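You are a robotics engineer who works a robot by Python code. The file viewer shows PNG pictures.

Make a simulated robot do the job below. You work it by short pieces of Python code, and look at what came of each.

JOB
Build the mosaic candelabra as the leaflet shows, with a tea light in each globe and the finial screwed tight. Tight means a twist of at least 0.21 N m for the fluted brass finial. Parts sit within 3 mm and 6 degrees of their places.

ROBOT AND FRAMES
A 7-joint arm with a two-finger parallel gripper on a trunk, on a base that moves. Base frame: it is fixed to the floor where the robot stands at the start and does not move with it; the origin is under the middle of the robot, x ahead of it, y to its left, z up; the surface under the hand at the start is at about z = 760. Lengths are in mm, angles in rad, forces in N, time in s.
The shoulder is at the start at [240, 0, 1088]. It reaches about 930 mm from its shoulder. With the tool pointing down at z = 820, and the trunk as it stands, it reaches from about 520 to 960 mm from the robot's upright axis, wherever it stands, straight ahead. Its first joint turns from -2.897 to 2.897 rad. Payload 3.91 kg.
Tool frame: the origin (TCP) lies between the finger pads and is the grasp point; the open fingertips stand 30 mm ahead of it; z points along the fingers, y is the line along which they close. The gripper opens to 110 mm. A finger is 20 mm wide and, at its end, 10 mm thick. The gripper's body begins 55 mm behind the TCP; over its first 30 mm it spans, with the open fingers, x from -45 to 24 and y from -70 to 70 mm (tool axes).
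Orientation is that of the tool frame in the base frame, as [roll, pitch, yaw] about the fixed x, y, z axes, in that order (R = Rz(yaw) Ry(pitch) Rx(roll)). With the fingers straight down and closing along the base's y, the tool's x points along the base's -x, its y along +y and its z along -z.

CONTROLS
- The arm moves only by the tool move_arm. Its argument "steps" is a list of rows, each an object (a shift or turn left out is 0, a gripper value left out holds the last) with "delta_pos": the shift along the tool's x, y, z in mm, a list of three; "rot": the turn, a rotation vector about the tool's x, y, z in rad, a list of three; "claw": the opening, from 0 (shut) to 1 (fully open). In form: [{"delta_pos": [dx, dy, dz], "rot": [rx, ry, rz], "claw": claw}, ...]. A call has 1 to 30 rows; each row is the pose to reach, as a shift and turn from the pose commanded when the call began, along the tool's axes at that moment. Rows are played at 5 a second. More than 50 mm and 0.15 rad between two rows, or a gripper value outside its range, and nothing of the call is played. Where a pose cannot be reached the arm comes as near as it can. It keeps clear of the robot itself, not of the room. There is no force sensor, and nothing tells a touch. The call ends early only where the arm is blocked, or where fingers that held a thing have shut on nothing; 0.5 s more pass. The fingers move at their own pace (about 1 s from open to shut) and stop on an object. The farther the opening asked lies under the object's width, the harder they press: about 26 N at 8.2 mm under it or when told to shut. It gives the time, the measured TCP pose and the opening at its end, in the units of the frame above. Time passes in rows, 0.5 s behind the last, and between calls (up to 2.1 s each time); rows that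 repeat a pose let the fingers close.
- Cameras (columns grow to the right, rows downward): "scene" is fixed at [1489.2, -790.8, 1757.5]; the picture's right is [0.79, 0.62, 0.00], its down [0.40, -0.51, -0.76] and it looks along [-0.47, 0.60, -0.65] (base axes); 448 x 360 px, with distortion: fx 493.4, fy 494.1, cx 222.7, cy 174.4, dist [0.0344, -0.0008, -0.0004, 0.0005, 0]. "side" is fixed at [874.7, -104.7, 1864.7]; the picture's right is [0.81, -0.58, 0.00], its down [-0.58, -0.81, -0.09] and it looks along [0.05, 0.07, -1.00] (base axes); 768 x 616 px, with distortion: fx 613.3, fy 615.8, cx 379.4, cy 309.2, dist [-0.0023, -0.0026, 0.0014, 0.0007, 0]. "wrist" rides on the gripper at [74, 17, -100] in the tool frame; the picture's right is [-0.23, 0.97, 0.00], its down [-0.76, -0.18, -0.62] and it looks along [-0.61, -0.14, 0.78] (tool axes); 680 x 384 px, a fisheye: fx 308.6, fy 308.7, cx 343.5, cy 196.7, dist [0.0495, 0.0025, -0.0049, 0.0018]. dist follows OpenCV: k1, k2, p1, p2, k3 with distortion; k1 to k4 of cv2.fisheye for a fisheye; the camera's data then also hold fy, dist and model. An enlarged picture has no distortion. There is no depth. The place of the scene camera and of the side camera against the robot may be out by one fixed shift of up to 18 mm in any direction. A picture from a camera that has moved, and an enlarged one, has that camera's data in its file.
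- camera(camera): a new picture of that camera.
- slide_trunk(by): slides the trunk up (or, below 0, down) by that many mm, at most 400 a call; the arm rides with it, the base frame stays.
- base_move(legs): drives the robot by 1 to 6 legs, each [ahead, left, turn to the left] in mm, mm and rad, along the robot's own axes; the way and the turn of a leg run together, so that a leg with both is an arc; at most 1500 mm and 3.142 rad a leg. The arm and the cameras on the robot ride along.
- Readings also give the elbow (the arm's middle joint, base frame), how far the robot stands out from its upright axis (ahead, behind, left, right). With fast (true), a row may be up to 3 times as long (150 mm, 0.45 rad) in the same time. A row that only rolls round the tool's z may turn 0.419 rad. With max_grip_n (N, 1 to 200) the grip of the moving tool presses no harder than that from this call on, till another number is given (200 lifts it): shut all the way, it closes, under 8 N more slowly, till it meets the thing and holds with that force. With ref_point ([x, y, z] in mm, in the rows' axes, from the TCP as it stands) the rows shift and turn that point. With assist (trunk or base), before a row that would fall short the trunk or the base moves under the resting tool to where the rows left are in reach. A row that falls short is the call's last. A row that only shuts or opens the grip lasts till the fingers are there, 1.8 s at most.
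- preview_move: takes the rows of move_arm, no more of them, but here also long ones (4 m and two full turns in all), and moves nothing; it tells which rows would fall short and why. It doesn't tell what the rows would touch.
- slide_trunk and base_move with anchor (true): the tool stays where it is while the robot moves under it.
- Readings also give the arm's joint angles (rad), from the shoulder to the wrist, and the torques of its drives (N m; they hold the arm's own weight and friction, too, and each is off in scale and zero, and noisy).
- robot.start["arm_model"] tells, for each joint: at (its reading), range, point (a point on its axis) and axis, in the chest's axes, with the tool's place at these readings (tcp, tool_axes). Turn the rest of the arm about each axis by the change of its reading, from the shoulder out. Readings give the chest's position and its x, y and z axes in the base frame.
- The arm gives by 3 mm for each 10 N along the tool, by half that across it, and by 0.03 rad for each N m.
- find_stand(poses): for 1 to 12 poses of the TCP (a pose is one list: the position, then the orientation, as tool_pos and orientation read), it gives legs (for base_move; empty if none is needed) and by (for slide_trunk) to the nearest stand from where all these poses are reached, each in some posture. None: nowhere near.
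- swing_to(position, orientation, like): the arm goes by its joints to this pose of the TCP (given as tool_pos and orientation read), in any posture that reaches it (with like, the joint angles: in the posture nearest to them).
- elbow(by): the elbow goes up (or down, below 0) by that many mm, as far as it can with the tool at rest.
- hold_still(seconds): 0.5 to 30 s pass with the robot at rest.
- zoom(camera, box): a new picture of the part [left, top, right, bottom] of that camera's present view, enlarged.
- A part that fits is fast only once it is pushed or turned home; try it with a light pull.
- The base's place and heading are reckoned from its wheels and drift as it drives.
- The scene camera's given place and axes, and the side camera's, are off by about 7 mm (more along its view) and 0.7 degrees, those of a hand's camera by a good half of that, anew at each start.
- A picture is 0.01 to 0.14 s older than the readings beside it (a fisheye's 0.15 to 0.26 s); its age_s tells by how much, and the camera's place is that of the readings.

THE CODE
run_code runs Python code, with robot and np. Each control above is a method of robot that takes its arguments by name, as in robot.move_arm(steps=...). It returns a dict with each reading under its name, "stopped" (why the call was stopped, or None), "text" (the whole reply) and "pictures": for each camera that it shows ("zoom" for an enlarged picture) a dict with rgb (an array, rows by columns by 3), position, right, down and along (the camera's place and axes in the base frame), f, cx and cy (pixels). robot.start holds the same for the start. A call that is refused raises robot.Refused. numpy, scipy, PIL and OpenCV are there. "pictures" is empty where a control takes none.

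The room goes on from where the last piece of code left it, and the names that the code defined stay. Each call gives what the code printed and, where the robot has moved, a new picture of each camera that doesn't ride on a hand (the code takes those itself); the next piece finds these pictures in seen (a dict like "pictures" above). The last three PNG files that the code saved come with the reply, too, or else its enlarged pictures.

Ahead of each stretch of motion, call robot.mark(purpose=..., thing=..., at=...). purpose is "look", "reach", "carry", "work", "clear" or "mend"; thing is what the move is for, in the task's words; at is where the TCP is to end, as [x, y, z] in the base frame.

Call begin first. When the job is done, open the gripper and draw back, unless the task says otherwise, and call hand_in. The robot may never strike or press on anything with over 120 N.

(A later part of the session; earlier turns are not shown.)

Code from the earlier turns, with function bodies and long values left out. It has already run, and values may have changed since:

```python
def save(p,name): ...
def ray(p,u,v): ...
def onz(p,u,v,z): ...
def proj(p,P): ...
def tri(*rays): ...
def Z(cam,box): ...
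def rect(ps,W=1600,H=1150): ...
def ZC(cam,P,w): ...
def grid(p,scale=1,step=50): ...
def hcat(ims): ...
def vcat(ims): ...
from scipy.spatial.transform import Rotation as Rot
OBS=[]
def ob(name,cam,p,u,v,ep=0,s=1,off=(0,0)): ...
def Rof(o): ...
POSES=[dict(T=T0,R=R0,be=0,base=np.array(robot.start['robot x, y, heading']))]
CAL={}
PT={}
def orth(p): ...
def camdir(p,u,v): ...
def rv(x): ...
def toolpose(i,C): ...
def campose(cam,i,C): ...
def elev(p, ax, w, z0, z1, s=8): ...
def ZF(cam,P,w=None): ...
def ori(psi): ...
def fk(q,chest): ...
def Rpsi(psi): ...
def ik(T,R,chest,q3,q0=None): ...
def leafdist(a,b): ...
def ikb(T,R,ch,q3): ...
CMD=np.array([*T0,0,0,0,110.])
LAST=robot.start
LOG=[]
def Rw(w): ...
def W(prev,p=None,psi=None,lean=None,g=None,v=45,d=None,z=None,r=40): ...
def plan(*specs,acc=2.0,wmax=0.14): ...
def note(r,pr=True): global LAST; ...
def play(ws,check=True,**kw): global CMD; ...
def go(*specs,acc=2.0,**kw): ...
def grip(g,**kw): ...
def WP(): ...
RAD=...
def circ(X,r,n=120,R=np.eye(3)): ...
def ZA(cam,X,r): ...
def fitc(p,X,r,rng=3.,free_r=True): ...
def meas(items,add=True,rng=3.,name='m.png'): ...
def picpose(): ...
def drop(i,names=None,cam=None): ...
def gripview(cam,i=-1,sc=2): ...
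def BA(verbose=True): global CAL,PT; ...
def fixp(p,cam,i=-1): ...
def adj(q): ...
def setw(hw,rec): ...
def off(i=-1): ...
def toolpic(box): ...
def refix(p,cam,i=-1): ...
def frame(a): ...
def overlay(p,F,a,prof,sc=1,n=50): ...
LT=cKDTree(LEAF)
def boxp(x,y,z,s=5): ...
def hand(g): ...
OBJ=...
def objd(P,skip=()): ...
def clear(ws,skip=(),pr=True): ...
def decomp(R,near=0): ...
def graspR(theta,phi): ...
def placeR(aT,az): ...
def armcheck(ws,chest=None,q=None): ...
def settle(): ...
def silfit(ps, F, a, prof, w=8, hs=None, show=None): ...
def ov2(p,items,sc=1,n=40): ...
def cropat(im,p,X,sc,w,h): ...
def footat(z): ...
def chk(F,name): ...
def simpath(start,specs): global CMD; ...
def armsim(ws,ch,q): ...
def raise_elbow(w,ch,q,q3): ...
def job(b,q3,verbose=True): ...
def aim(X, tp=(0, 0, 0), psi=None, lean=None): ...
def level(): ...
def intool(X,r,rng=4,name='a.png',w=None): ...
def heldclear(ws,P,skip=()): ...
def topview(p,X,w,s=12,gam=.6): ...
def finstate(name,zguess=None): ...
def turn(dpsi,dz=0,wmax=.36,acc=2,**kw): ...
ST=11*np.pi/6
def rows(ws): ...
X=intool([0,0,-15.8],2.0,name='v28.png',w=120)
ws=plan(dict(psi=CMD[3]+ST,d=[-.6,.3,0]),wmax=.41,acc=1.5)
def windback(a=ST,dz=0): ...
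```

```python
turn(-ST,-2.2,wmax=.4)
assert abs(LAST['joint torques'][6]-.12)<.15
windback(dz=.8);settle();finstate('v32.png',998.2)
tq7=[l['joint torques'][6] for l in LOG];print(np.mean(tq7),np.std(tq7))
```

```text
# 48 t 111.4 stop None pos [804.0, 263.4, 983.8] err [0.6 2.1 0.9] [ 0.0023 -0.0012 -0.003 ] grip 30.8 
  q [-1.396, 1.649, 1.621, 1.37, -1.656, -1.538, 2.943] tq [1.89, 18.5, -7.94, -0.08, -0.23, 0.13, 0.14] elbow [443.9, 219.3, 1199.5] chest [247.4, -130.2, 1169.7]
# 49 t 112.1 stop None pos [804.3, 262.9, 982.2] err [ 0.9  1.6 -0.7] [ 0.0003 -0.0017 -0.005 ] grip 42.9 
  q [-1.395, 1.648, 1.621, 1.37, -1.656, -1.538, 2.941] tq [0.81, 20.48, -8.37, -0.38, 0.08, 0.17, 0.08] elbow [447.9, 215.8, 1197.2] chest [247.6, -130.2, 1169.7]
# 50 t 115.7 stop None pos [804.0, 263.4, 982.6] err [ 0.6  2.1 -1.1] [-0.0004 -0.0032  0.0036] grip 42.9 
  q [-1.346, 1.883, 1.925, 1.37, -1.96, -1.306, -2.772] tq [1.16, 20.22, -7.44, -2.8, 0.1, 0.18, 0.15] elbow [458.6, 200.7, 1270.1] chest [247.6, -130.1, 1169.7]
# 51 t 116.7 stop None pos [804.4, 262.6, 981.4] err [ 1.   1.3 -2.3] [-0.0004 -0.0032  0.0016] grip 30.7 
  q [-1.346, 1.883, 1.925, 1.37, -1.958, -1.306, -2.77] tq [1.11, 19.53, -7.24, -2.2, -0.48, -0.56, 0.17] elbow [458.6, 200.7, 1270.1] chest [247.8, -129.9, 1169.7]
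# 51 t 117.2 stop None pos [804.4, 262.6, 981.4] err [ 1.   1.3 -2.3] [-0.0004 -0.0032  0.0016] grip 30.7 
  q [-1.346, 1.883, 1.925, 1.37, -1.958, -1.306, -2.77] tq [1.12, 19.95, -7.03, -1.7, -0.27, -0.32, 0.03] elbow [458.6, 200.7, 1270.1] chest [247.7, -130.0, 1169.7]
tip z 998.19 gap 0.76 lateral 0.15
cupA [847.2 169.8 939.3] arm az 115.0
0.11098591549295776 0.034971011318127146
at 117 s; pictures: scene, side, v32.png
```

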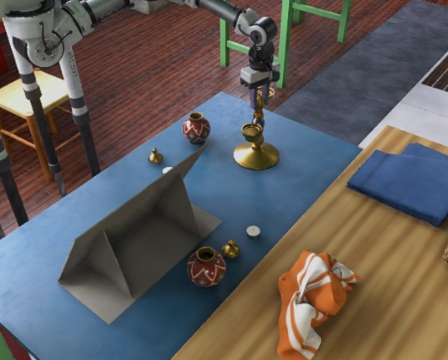

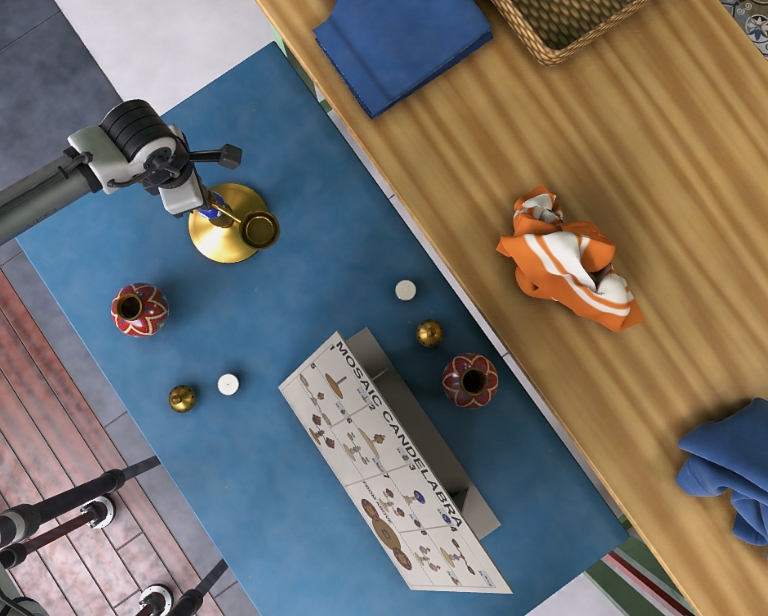

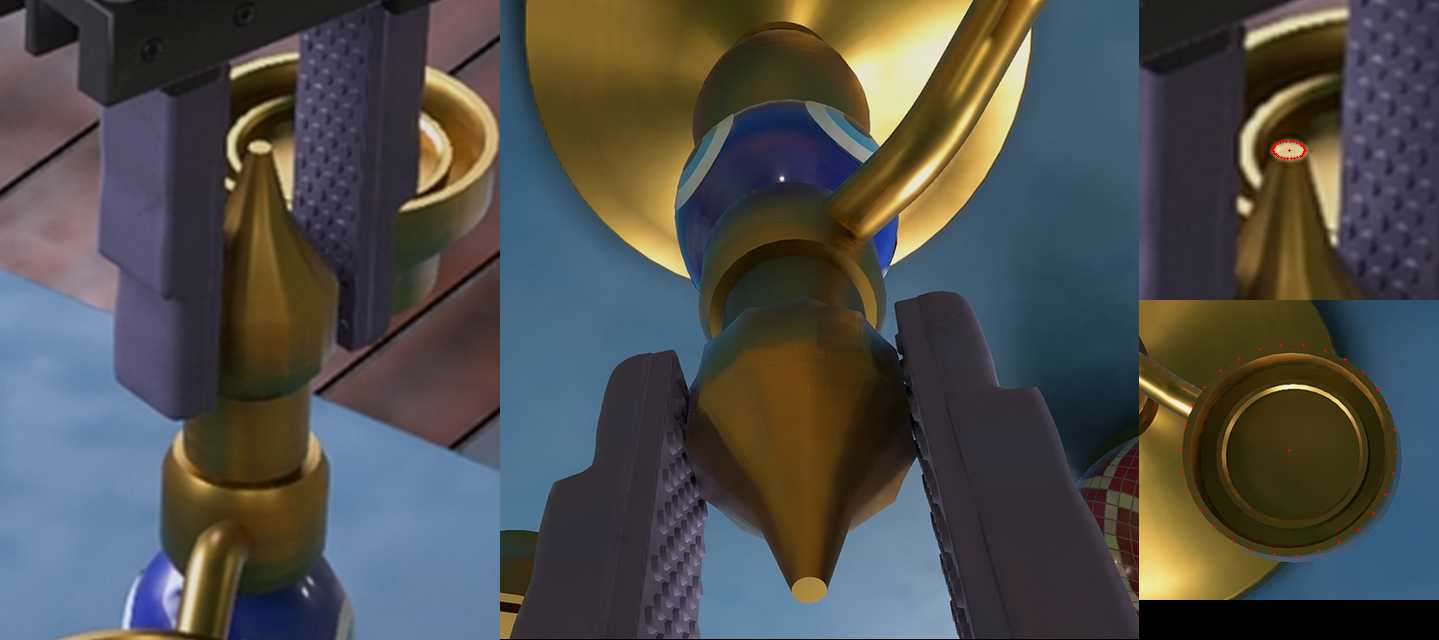

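```python
def armaz(rng=12):
    X=[*OBJ['cupA'][0],935.3];ps=ZF('side',X);c,x,t2=fitc(ps,X,20.8,rng);C=onz(ps,*c,935.3);v=PT['rod2'][:2]-C[:2];return np.degrees(np.arctan2(v[1],v[0]))
az0=armaz();print(az0)
turn(-1.8,-4.5,wmax=.36)
for k in range(9):
    tq=LAST['joint torques'][6]-.11;az=armaz();print('psi',CMD[3].round(2),'tq',round(tq,2),'az',az.round(1))
    if abs(tq)>.11 or abs(az-az0)>1.5:break
    turn(-.22,-.05,wmax=.15,acc=.5)
finstate('v33.png',997.5)
```

```text
114.81296464383165
# 52 t 119.2 stop None pos [803.6, 263.7, 981.9] err [0.2 2.4 2.7] [-0.0009 -0.0049 -0.0014] grip 30.7 
  q [-1.381, 1.772, 1.775, 1.372, -1.81, -1.412, -0.998] tq [1.66, 16.08, -5.26, -0.84, -0.01, 0.04, 0.16] elbow [447.8, 210.9, 1233.0] chest [247.0, -130.4, 1169.2]
psi 1.05 tq 0.05 az 115.0
# 53 t 119.9 stop None pos [803.5, 263.8, 981.9] err [0.1 2.5 2.8] [ 0.0008 -0.004   0.0016] grip 30.7 
  q [-1.382, 1.768, 1.772, 1.37, -1.806, -1.415, -0.782] tq [1.54, 17.55, -6.65, -1.74, 0.48, 0.57, 0.27] elbow [448.0, 211.1, 1231.4] chest [247.0, -130.5, 1169.8]
psi 0.83 tq 0.16 az 114.8
tip z 1001.01 gap 3.59 lateral 3.79
cupA [847.1 169.8 939.3] arm az 115.0
at 120 s; pictures: scene, side, v33.png
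```

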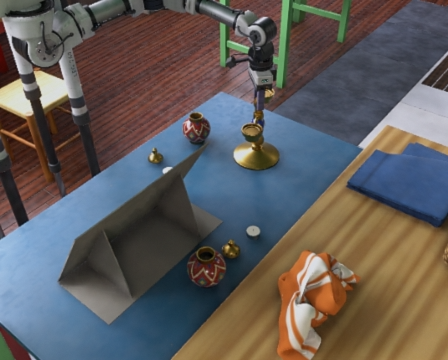

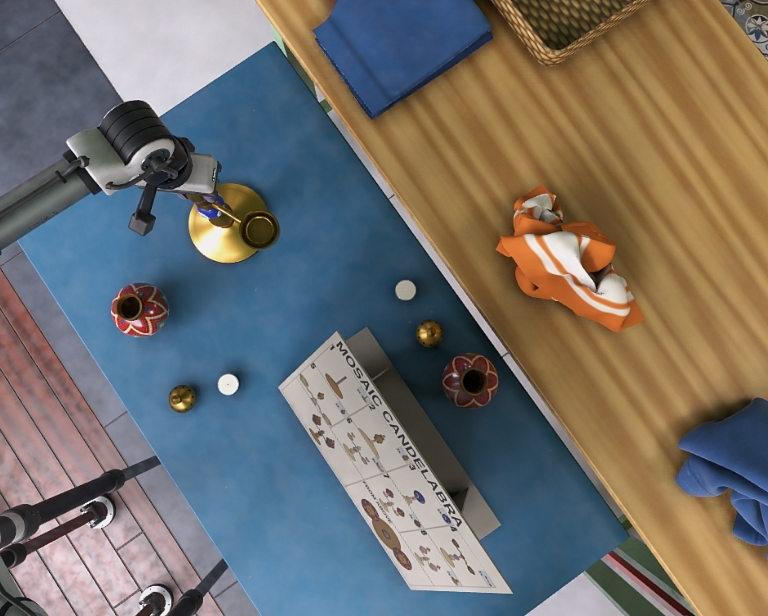

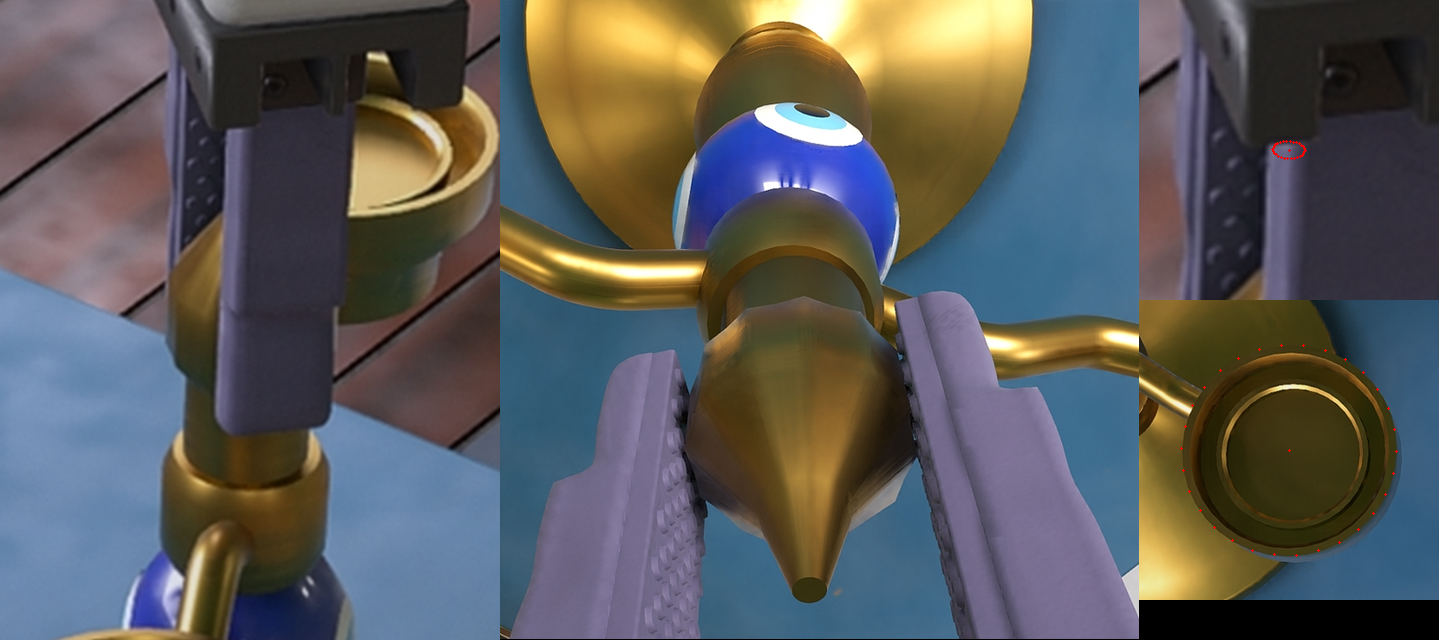

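```python
def tq7avg(n=2):
    v=[LAST['joint torques'][6]]+[robot.hold_still(seconds=0.5)['joint torques'][6] for _ in range(n)];return np.mean(v)-.11,v
for k in range(4):
    turn(-.12,-.5 if k<2 else 0,wmax=.15,acc=.5)
    tq,v=tq7avg(1);az=armaz();print('psi',CMD[3].round(2),'tq',round(tq,3),v,'az',az.round(1))
    if tq>.27 or abs(az-az0)>3:break
finstate('v34.png',997.5)
```

```text
# 54 t 120.7 stop None pos [803.5, 263.9, 981.8] err [0.1 2.6 3.2] [-0.0009 -0.0056  0.0006] grip 30.7 
  q [-1.382, 1.758, 1.759, 1.37, -1.794, -1.424, -0.665] tq [2.22, 16.67, -6.37, -0.72, 0.31, 0.81, 0.33] elbow [448.6, 212.9, 1228.2] chest [246.9, -130.2, 1170.0]
psi 0.71 tq 0.22 [0.33, 0.33] az 115.0
# 55 t 122.0 stop None pos [803.4, 263.9, 981.8] err [0.  2.6 3.7] [-0.0006 -0.0064  0.0056] grip 30.7 
  q [-1.384, 1.761, 1.765, 1.372, -1.798, -1.419, -0.546] tq [2.47, 15.92, -5.19, 0.18, -0.2, 0.45, 0.44] elbow [448.7, 209.7, 1230.9] chest [247.0, -130.3, 1169.9]
psi 0.59 tq 0.305 [0.44, 0.39] az 114.9
tip z 998.07 gap 0.64 lateral 3.57
cupA [846.7 169.5 939.3] arm az 114.7
at 122 s; pictures: scene, side, v34.png
```

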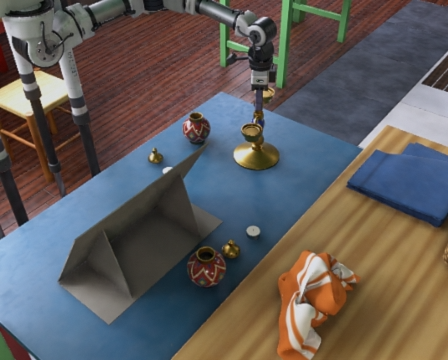

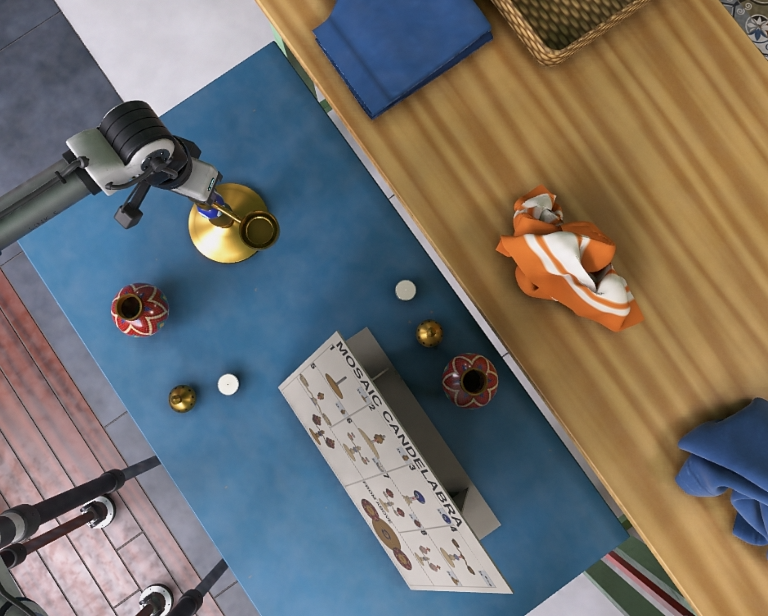

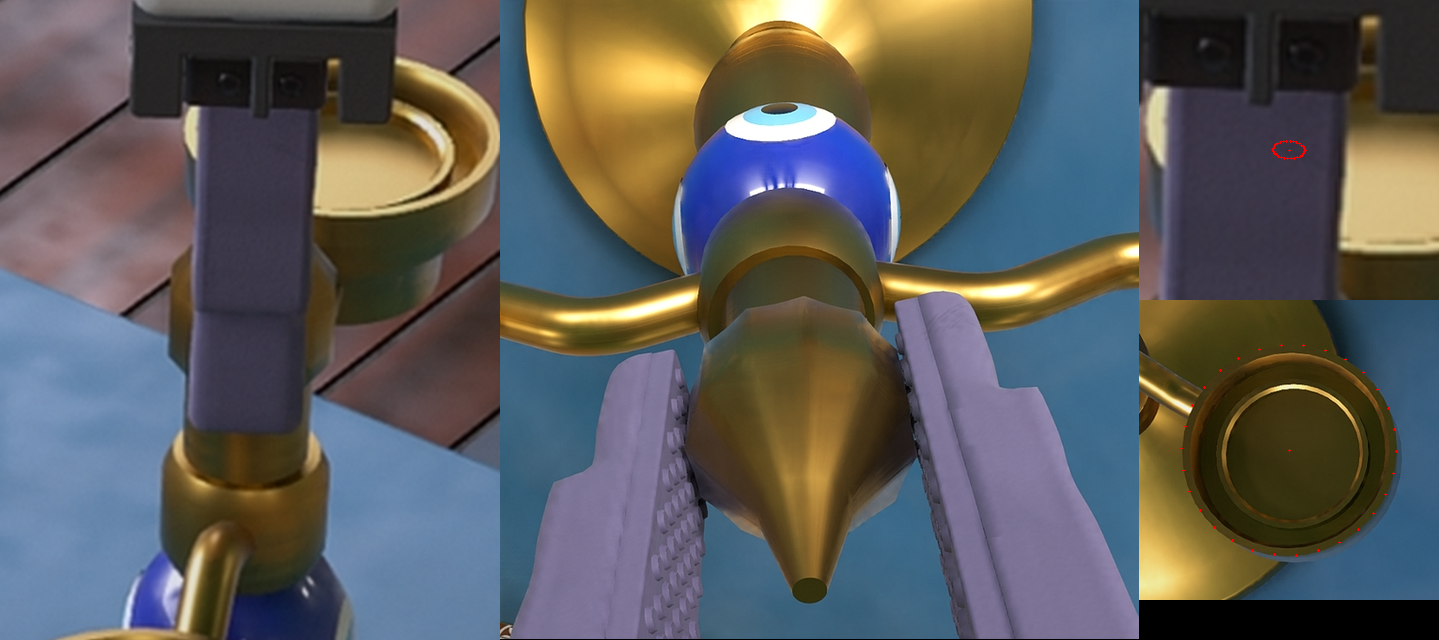

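```python
turn(-.08,0,wmax=.15,acc=.5)
tq,v=tq7avg(2);print('psi',CMD[3].round(2),'tq',round(tq,3),v,'az',armaz())
finstate('v35.png',997.5)
```

```text
# 56 t 123.1 stop None pos [803.3, 263.8, 981.6] err [-0.1  2.5  3.5] [ 0.0016 -0.0107  0.0166] grip 31.2 
  q [-1.386, 1.758, 1.758, 1.377, -1.789, -1.421, -0.48] tq [1.86, 15.49, -5.55, 0.14, -0.05, 0.37, 0.45] elbow [447.0, 214.0, 1229.3] chest [247.0, -130.3, 1169.9]
psi 0.51 tq 0.323 [0.45, 0.45, 0.4] az 114.6257186450187
tip z 997.05 gap -0.37 lateral 2.8
cupA [846.4 169.4 939.3] arm az 114.5
at 124 s; pictures: scene, side, v35.png
```

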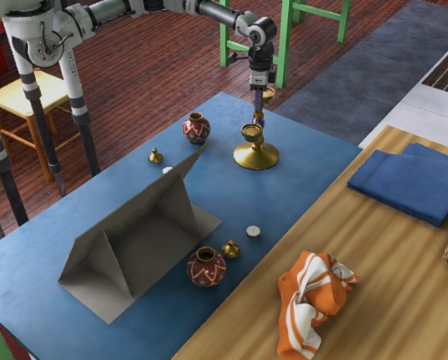

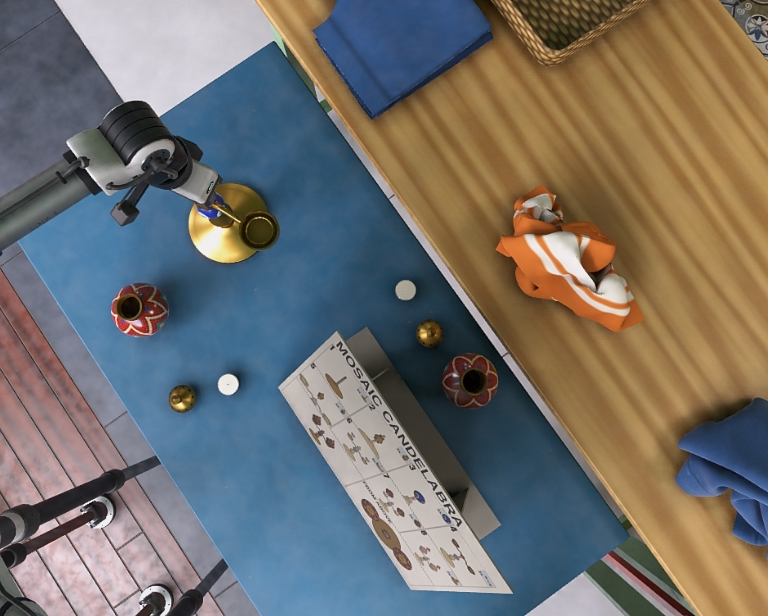

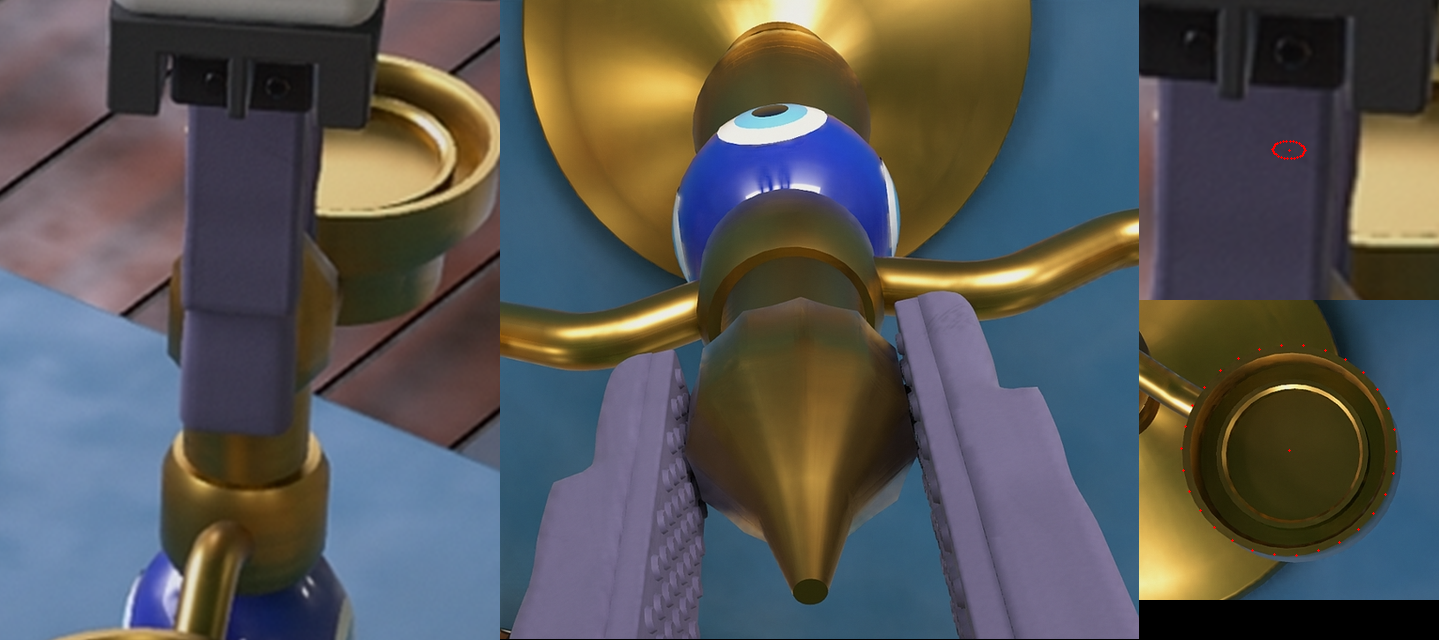

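```python
robot.mark(purpose='clear',thing='fluted brass finial',at=[803,262,1045])
grip(56)
OBJ['rod']=(PT['rod2'][:2].copy(),16,997.5)
L0=np.array([.002,.004])
ws=plan(dict(z=1052,r=22),dict(p=[641,30,890],psi=0,lean=L0,g=74,r=35),dict(p=[639,17,826],v=25),acc=2.5);clear(ws);armcheck(ws)
robot.mark(purpose='reach',thing='tea light',at=[639.9,19.9,799])
play(ws);settle()
v=np.array([np.cos(np.radians(114.6)),np.sin(np.radians(114.6)),0]);c=PT['hubtop']+[0,0,7.9]
PT['cupA']=c-105*v;PT['cupB']=c+105*v;RAD['cupA']=RAD['cupB']=31.5;PT['fin2']=PT['hubtop']+[0,0,66];RAD['fin2']=2
meas([('wrist','t1')]+[(c,n) for n in('cupA','cupB','fin2') for c in('side','scene')],rng=2,name='m10.png');BA();print(off())
```

```text
# 57 t 124.9 stop None pos [803.2, 262.5, 976.8] err [-0.2  1.2 -1.3] [-0.0005 -0.005   0.0026] grip 55.9 
  q [-1.382, 1.751, 1.761, 1.374, -1.785, -1.421, -0.471] tq [1.07, 20.48, -8.09, -1.18, 0.09, 0.16, 0.07] elbow [446.8, 214.8, 1228.6] chest [247.4, -129.7, 1169.2]
leaf [237, 240, 240, 213, 189, 164, 140, 118, 103, 97, 88, 77, 70, 68] table 37.0 obj (9, 'rod')
forearm axis to leaf [346, 359, 370, 338, 309, 283, 262, 246, 237, 231, 221, 209, 202, 200] obj (194, 'rod') q [-1.55  1.63  2.04  2.31 -1.29 -1.19 -0.8 ] elbow [ 386.  230. 1175.]
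# 58 t 128.1 stop None pos [640.4, 18.6, 825.9] err [ 1.4  1.6 -0.1] [-0.0016 -0.001   0.0046] grip 72.7 
  q [-1.548, 1.642, 2.051, 2.307, -1.292, -1.173, -0.801] tq [0.44, 13.81, -6.12, 2.04, 0.1, 0.21, 0.15] elbow [385.6, 230.2, 1180.2] chest [247.2, -129.7, 1168.7]
# 58 t 128.6 stop None pos [640.1, 18.8, 826.0] err [1.1 1.8 0. ] [-0.0016 -0.003   0.0046] grip 72.7 
  q [-1.548, 1.642, 2.051, 2.307, -1.292, -1.173, -0.801] tq [1.01, 13.92, -6.47, 1.86, 0.02, 0.12, 0.11] elbow [385.6, 230.2, 1180.2] chest [247.3, -129.7, 1168.7]
cost 31.05163472233921
c1 side 0 [-0.56  0.21 -0.22]
c1 wrist 0 [0.31 0.66 0.35]
(-10.0, 55.8, 30) scene 0 [ 0.58 -0.05  0.  ]
scene [13.1 -6.7  9. ] [-0.0015  0.0072 -0.0016]
side [  5.1 -11.7   8.7] [ 0.0095 -0.0003  0.0062]
wrist [ 4.5 -7.  -2. ] [-0.0012 -0.0011  0.0001]
('k', 'scene') [-0.0002 -0.0001  0.0001] []
('k', 'side') [ 0.0006 -0.0004 -0.0003] []
('k', 'wrist') [0.0005 0.0001 0.    ] []
('p', 58) [-0.6 -0.  -0.3] [-0.      0.0002  0.    ]
('b', 1) [-0.8211 -0.0455  0.0018] []
{'rod': [802.6, 264.9, 945.9], 'collar': [802.6, 265.0, 799.8], 'bal': [852.3, 31.4, 829.4], 'bead': [1001.0, 56.9, 797.6], 't2': [995.4, -25.1, 775.7], 'g2': [991.4, -219.4, 859.4], 'c2': [986.0, -112.9, 810.5], 'fin': [1003.2, -334.2, 825.4], 'g1': [593.1, 211.5, 859.4], 'c1': [557.5, 47.0, 810.5], 'hub': [621.8, -164.4, 783.7], 'cupL': [621.8, -59.4, 791.5], 'cupR': [621.8, -269.5, 791.5], 't1': [640.0, 20.0, 775.7], 'baltop': [802.6, 265.0, 869.8], 'beadtop': [802.7, 265.0, 906.3], 'hubtop': [802.7, 264.9, 931.4], 'rod2': [802.7, 264.9, 945.9], 'cupA': [846.4, 169.4, 938.4], 'cupB': [759.9, 361.7, 938.5], 'fin2': [802.6, 265.0, 997.6]}
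[-0.37892905  2.87505508 -0.31811712]
at 129 s; pictures: scene, side, m10.png
```

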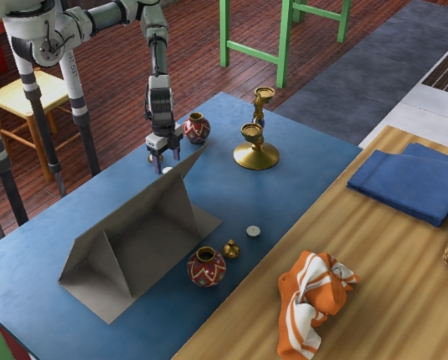

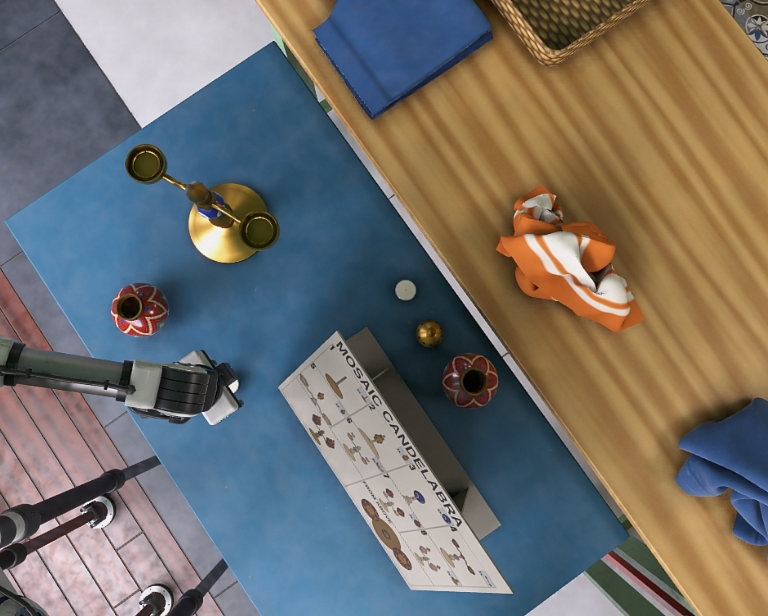

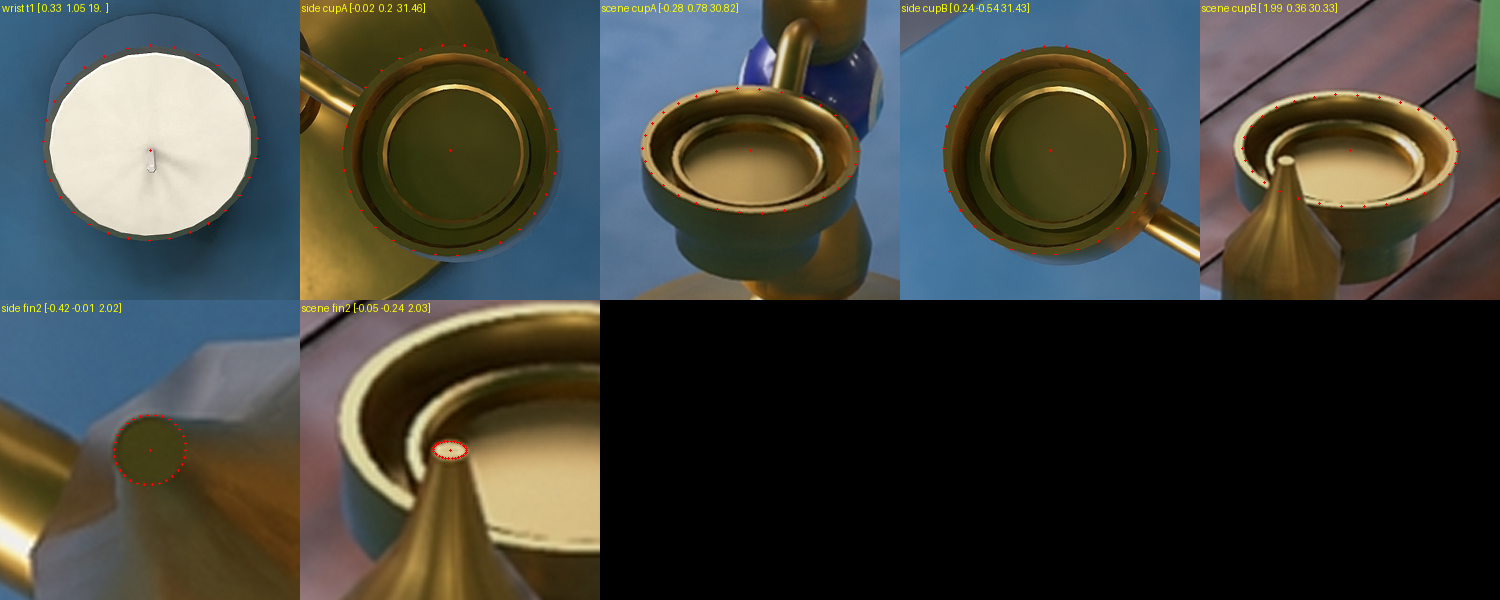

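```python
i=len(POSES)-1
so={o[0]:o for o in OBS if o[5]==i and o[1]=='side'};drop(i,('cupA','cupB'));BA(0)
for n in('cupA','cupB'):
    o=so[n];PT[n]=onz(refix(o[2],'side'),o[3],o[4],939.4);print(n,PT[n]);OBJ[n]=(PT[n][:2].copy(),32,939.5)
print(np.linalg.norm(PT['cupA']-PT['cupB']),(PT['cupA']+PT['cupB'])/2)
tg=aim(PT['t1'],(0,0,23.7));print(tg,CMD)
go(dict(p=tg+[0,0,14],v=14,r=6),dict(p=tg,v=9,g=60));settle()
X=intool([0,0,23.7],19,name='v36.png')
```

```text
cupA [846.32847801 169.29435053 939.4       ]
cupB [759.5691996  360.66341452 939.4       ]
210.11732685137198 [802.9488388  264.97888252 939.4       ]
[640.46587216  17.07670178 799.64421948] [639.     17.    826.      0.      0.002   0.004  74.   ]
5 rows
# 59 t 130.0 stop None pos [641.4, 19.1, 796.5] err [ 0.9  2.  -3.1] [-0.0016 -0.001   0.0026] grip 60.4 
  q [-1.529, 1.593, 2.105, 2.265, -1.229, -1.155, -0.805] tq [0.67, 13.58, -6.35, 2.48, 0.08, 0.13, 0.07] elbow [391.9, 230.8, 1159.8] chest [247.2, -129.7, 1168.7]
# 59 t 130.5 stop None pos [641.4, 19.2, 796.6] err [ 0.9  2.1 -3. ] [-0.0016 -0.001   0.0046] grip 60.4 
  q [-1.529, 1.593, 2.105, 2.265, -1.229, -1.157, -0.806] tq [1.12, 14.22, -6.44, 2.18, 0.02, 0.08, 0.1] elbow [391.9, 230.8, 1159.8] chest [247.3, -129.7, 1168.7]
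r 19.18 by size [ 0.44  0.23 22.34] at z [-0.4  0.1 23.7] at x=0 [ 0.    0.16 23.05]
at 131 s; pictures: scene, side, v36.png
```

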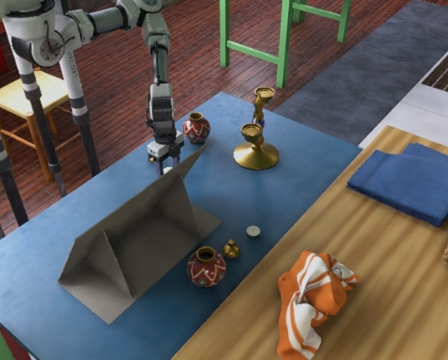

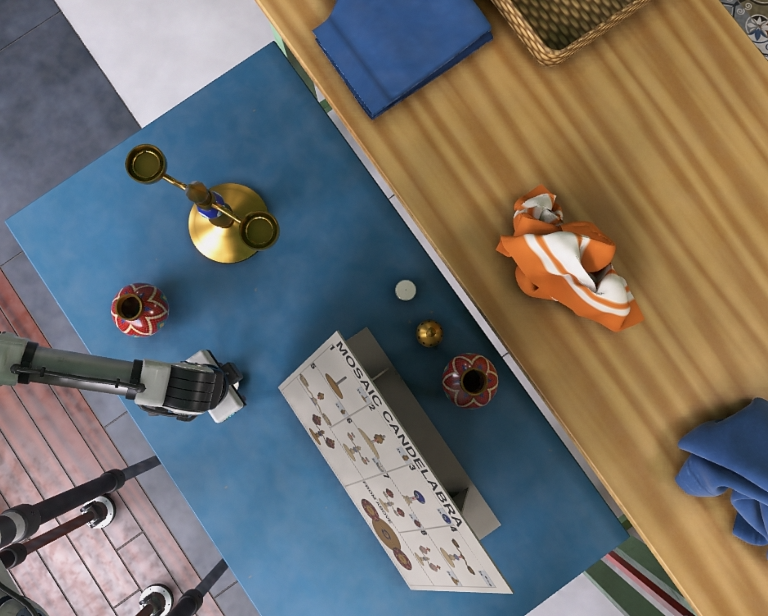

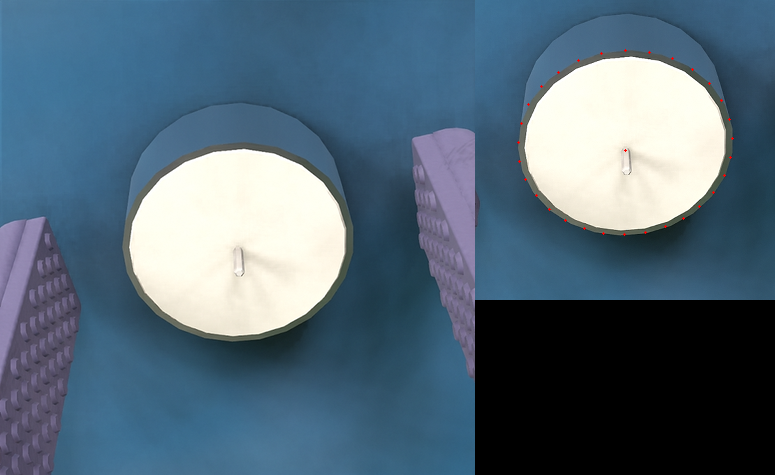

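```python
def closeon(dtool,pre,**kw):
    w=CMD.copy();w[:3]+=Rw(CMD)@np.array(dtool,float);w[6]=pre;w2=w.copy();w2[6]=0
    play([w,w2],check=False,**kw)
closeon([.3,0,-1.0],50,max_grip_n=12)
assert 35<LAST['grip_width']<40
OBJ.pop('t1');OF=np.array([-.7,3.0,-.8])
B=PT['cupB']
robot.mark(purpose='carry',thing='tea light',at=(B+[0,0,31.5]).round(1).tolist())
TEA=circ([0,0,40],19,16)
ws=plan(dict(d=[3,8,70],r=50),dict(p=B+[-20,-42,92],psi=-.5,r=35),dict(p=B-OF+[0,0,56],v=22),acc=2.5);clear(ws);heldclear(ws,TEA)
play(ws);settle()
X=intool([0,0,23.4],19,name='v37.png')
def cupcheck(n,name,r=31.5,dz=0):
    T,R=toolpose(len(POSES)-1,CAL);Y=R.T@(PT[n]+[0,0,dz]-T);print('expected',Y.round(2));return intool(Y,r,2,name=name)
Y=cupcheck('cupB','v38.png')
```

```text
# 60 t 132.4 stop None pos [640.5, 18.4, 798.0] err [ 0.3  1.3 -2.6] [-0.0016 -0.001   0.0026] grip 37.2 
  q [-1.531, 1.595, 2.103, 2.267, -1.23, -1.157, -0.805] tq [1.15, 13.67, -6.46, 2.1, 0.03, 0.15, 0.14] elbow [393.3, 227.8, 1158.3] chest [247.3, -129.7, 1168.7]
leaf [73, 84, 106, 129, 148, 174, 203, 234, 268, 302, 326, 337, 342, 344] table 20.5 obj (27, 'cupB')
held [(67, 'c1', 44), (76, 'c1', 45), (97, 'c1', 52), (124, 'c1', 78), (154, 'g1', 63), (186, 'g1', 59), (220, 'g1', 72), (255, 'rod', 68), (291, 'rod', 47), (326, 'rod', 42), (353, 'cupB', 39), (368, 'cupB', 27), (375, 'cupB', 19), (378, 'cupB', 17)]
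# 61 t 135.5 stop None pos [760.3, 358.8, 995.3] err [ 0.   1.1 -0.9] [-0.0033 -0.001   0.0024] grip 37.2 
  q [-1.442, 1.737, 1.74, 1.161, -1.792, -1.485, 0.803] tq [0.51, 22.31, -7.54, -1.04, 0.12, 0.2, 0.06] elbow [429.4, 218.3, 1222.4] chest [247.3, -129.7, 1169.3]
# 61 t 136.0 stop None pos [760.0, 358.8, 995.5] err [-0.3  1.1 -0.7] [-0.0011 -0.0011  0.0024] grip 37.2 
  q [-1.442, 1.737, 1.74, 1.162, -1.792, -1.485, 0.801] tq [0.91, 21.99, -7.58, -1.21, 0.03, 0.13, 0.1] elbow [427.4, 219.2, 1224.5] chest [247.3, -129.7, 1169.3]
r 19.02 by size [ 0.39 -0.1  23.44] at z [ 0.41 -0.1  23.4 ] at x=0 [ 0.   -0.16 24.07]
expected [-0.81  1.01 56.1 ]
r 31.54 by size [-0.72  0.3  55.79] at z [-0.87  0.28 56.1 ] at x=0 [ 0.    0.41 54.33]
at 136 s; pictures: scene, side, v37.png, v38.png
```

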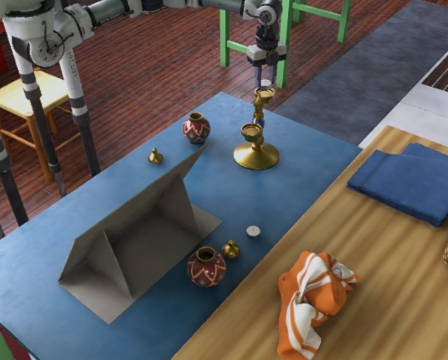

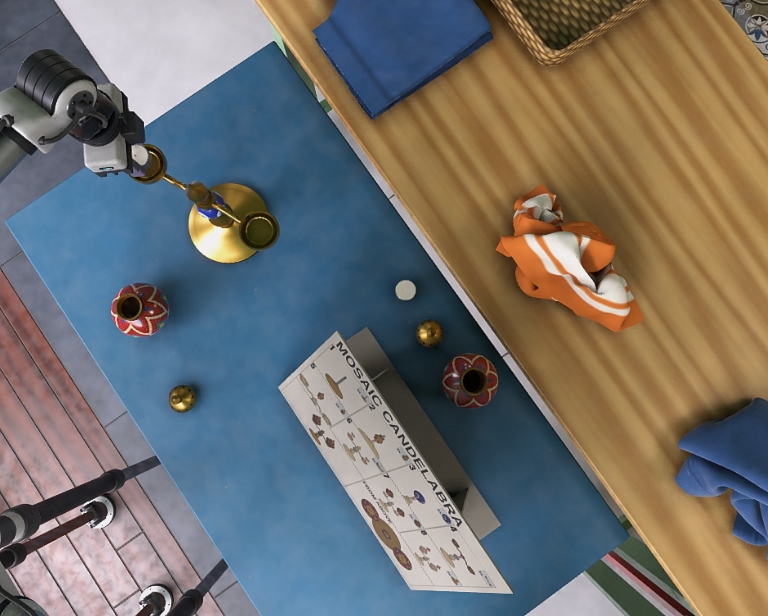

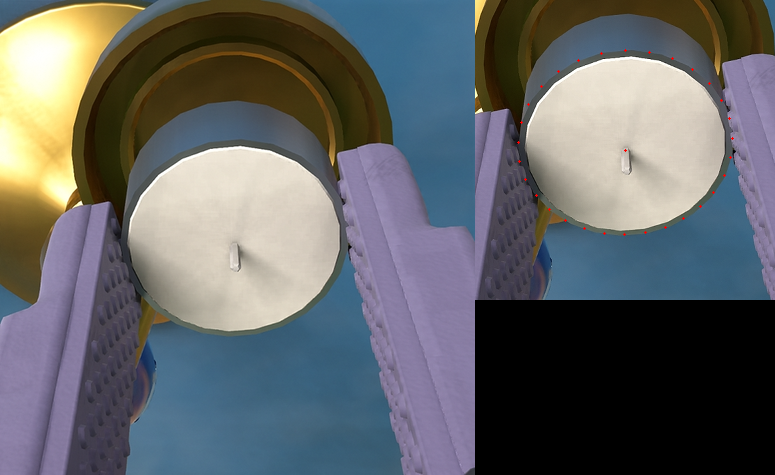

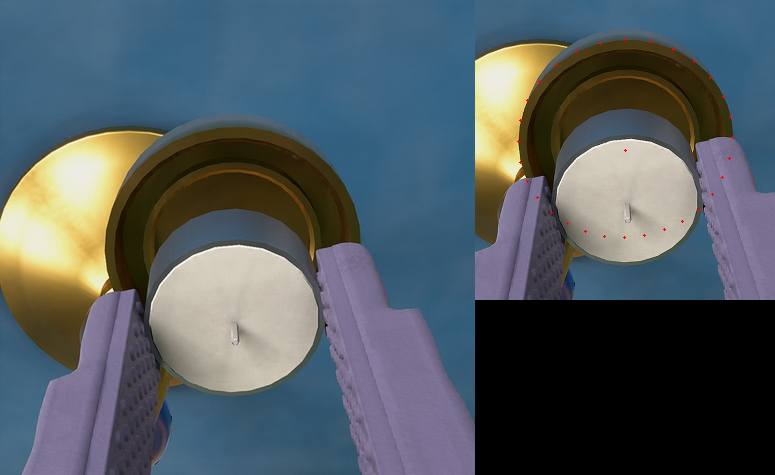

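```python
def lower(d,v1=9,v2=4.5,last=9):
    d=np.array(d,float);t=CMD[:3]+toolpose(len(POSES)-1,CAL)[1]@d
    go(dict(p=t+[0,0,last],v=v1,r=2),dict(p=t,v=v2));settle()
lower([-1.2,.5,24.4])
X=intool([0,0,23.4],19,name='v39.png');Y=cupcheck('cupB','v40.png')
p=ZF('scene',PT['cupB'],70);cropat(ov2(p,[(PT['cupB'],[0,0,1],[(0,31.5),(8,19)])],3),p,PT['cupB'],3,600,500).save('v39.png')
```

```text
6 rows
# 62 t 137.4 stop None pos [762.2, 359.0, 972.5] err [0.7 1.4 0.7] [-0.0011 -0.0011  0.0024] grip 37.2 
  q [-1.436, 1.702, 1.751, 1.157, -1.763, -1.461, 0.798] tq [1.3, 20.4, -7.1, -1.33, 0.17, 0.34, 0.07] elbow [428.6, 219.9, 1211.9] chest [247.2, -129.8, 1169.4]
# 62 t 137.9 stop None pos [762.1, 359.6, 971.0] err [ 0.6  2.  -0.8] [-0.0028 -0.0001  0.0024] grip 37.2 
  q [-1.436, 1.7, 1.752, 1.157, -1.763, -1.461, 0.798] tq [0.68, 21.89, -7.8, -1.01, 0.1, 0.2, 0.12] elbow [429.7, 221.4, 1211.1] chest [247.2, -129.7, 1169.3]
r 19.04 by size [ 0.42 -0.08 23.37] at z [ 0.4  -0.09 23.4 ] at x=0 [ 0.   -0.15 24.06]
expected [ 0.73 -0.65 31.6 ]
r 31.42 by size [ 1.   -0.77 32.29] at z [ 1.39 -0.71 31.6 ] at x=0 [ 0.   -0.94 34.06]
at 138 s; pictures: scene, side, v40.png, v39.png
```

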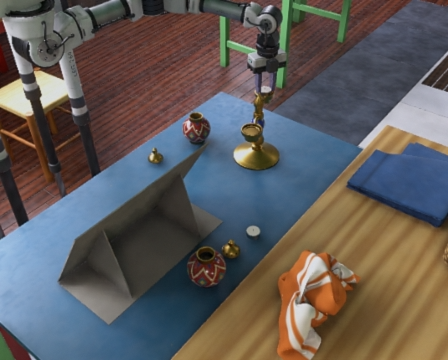

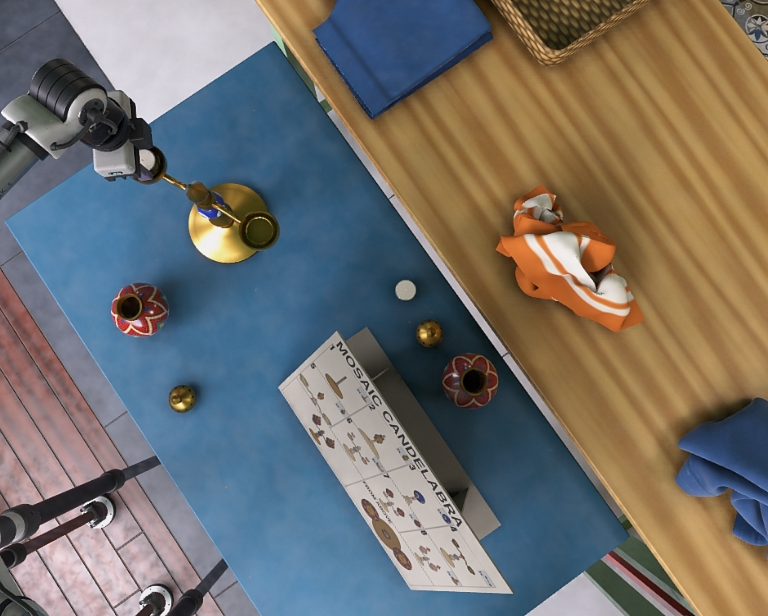

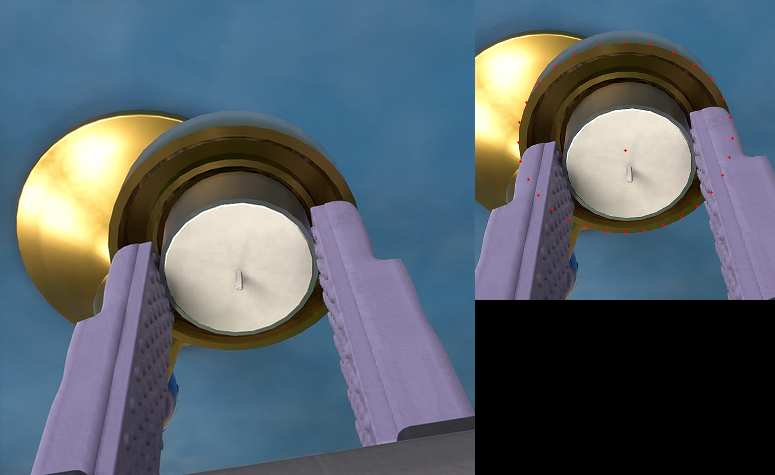

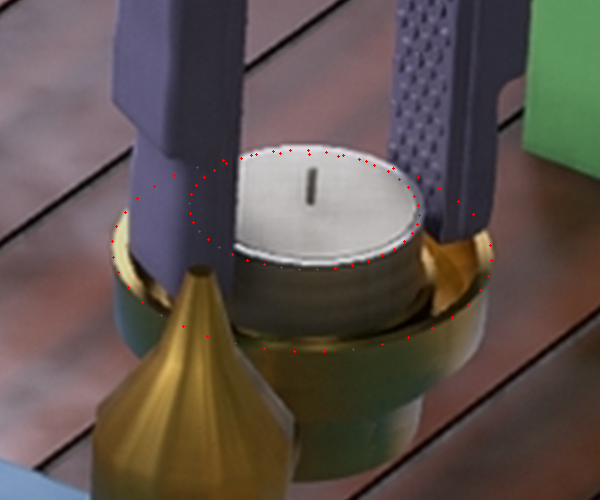

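```python
CH=np.array([247.4,-130,1169.5])
pts=fk(np.array([0.023, 1.525, 2.136, 0.656, -2.012, -1.199, -1.838]),CH)[2];print('finial had',LT.query(np.linspace(pts[3],pts[5],100))[0].min())
for q3 in(1.2,1.5,1.8,2.1,2.4):
    for ln in(0,-.12):
        q,c=ikb([995.4,-28,799],rv([ln,0,0])@Rpsi(-1.57),CH,q3);pts=fk(q,CH)[2];L=np.linspace(pts[5],pts[3],362);d=LT.query(L+[0,3,0])[0];print(q3,ln,d.min().round(),d.argmin(),d[85].round(),pts[3].round())
```

```text
finial had 48.94089688636559
1.2 0 33.0 135 57.0 [ 639.   28. 1025.]
1.2 -0.12 50.0 134 68.0 [ 637.   35. 1028.]
1.5 0 38.0 130 59.0 [ 646.   44. 1062.]
1.5 -0.12 55.0 128 70.0 [ 643.   50. 1063.]
1.8 0 44.0 128 62.0 [ 656.   47. 1103.]
1.8 -0.12 59.0 127 72.0 [ 652.   53. 1102.]
2.1 0 50.0 126 64.0 [ 668.   36. 1143.]
2.1 -0.12 62.0 125 74.0 [ 664.   42. 1140.]
2.4 0 55.0 124 67.0 [ 680.   12. 1176.]
2.4 -0.12 64.0 124 75.0 [ 676.   21. 1171.]
at 138 s; pictures: none, as the robot has not moved
```

```python
robot.mark(purpose='clear',thing='tea light',at=[761,358,1050])
grip(56)
LT2=L0+[-.09,0]
ws=plan(dict(z=1062,r=25),dict(p=[880,225,1055],psi=-1.0,lean=L0+[-.04,0],r=70),dict(p=[994,-14,905],psi=-np.pi/2,lean=LT2,g=70,r=40),dict(p=[994.5,-25.5,828],v=24),acc=2.5);clear(ws);armcheck(ws)
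robot.mark(purpose='reach',thing='tea light',at=[995.4,-23,799.5])
play(ws);settle()
def rel(X,r,rng=3,name='a.png',free=True):
    # horizontal circle near world point X, as the wrist camera sees it
    p=ZA('wrist',X,r+4);c,x,t=fitc(p,X,r,rng,free);o=p['position'];Y=np.array(X)+x[0]*p['right']+x[1]*p['down']
    A_,B_=o+(Y-o)*r/x[2],onz(p,*c,X[2]);print('r',x[2].round(2),'by size',A_.round(2),'at z',B_.round(2),'expected',np.round(X,2))
    hcat([grid(p,.6),t]).save(name);return A_,B_
a_,b_=rel(PT['t2'],19,4,'v41.png');print(toolpose(len(POSES)-1,CAL)[0]);armcheck(plan(dict(z=799)))
def look(n,prof,name,dz=10):
    X=PT[n]+[0,0,dz];ps=[ZF('scene',X,70),ZF('side',X,120)]
    hcat([cropat(ov2(p,[(PT[n],[0,0,1],prof)],s),p,X,s,520,520) for p,s in zip(ps,(2.2,1.0))]).save(name)
look('cupB',[(0,31.5),(8,19)],'v42.png')
```

```text
# 63 t 138.7 stop None pos [762.1, 359.6, 971.0] err [ 0.6  2.  -0.8] [-0.0028 -0.0001  0.0024] grip 56.0 
  q [-1.436, 1.7, 1.752, 1.157, -1.763, -1.461, 0.798] tq [0.97, 21.88, -7.48, -0.96, 0.05, 0.13, 0.11] elbow [429.7, 221.4, 1211.1] chest [247.3, -129.7, 1169.3]
leaf [342, 346, 352, 323, 290, 258, 224, 189, 153, 120, 91, 73, 67, 73, 85, 96, 96, 96] table 38.2 obj (11, 'cupB')
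forearm axis to leaf [433, 443, 459, 437, 407, 378, 347, 313, 278, 242, 208, 176, 145, 117, 95, 79, 70, 67] obj (173, 'cupA') q [-0.66  1.45  1.78  0.94 -1.68 -1.31  1.3 ] elbow [ 650.   61. 1117.]
# 64 t 142.7 stop None pos [996.3, -21.9, 828.7] err [1.8 3.6 0.7] [-0.005  -0.0034  0.0013] grip 68.1 
  q [-0.658, 1.447, 1.78, 0.934, -1.686, -1.302, 1.306] tq [0.43, 22.45, -6.55, 0.16, 0.05, 0.25, 0.12] elbow [651.3, 61.7, 1120.1] chest [247.3, -129.7, 1169.3]
# 64 t 143.2 stop None pos [996.1, -21.6, 828.7] err [1.6 3.9 0.7] [-0.005  -0.0034  0.0013] grip 68.1 
  q [-0.66, 1.447, 1.78, 0.934, -1.686, -1.302, 1.306] tq [0.97, 22.72, -6.5, 0.02, -0.07, 0.15, 0.12] elbow [652.1, 60.1, 1118.3] chest [247.2, -129.7, 1169.3]
r 19.06 by size [994.88 -24.22 775.62] at z [994.88 -24.22 775.62] expected [995.38 -25.06 775.62]
[995.32398744 -19.86187144 828.7       ]
forearm axis to leaf [60, 54] obj (159, 'cupA') q [-0.63  1.41  1.8   0.89 -1.67 -1.27  1.32] elbow [ 653.   52. 1102.]
at 143 s; pictures: scene, side, v41.png, v42.png
```

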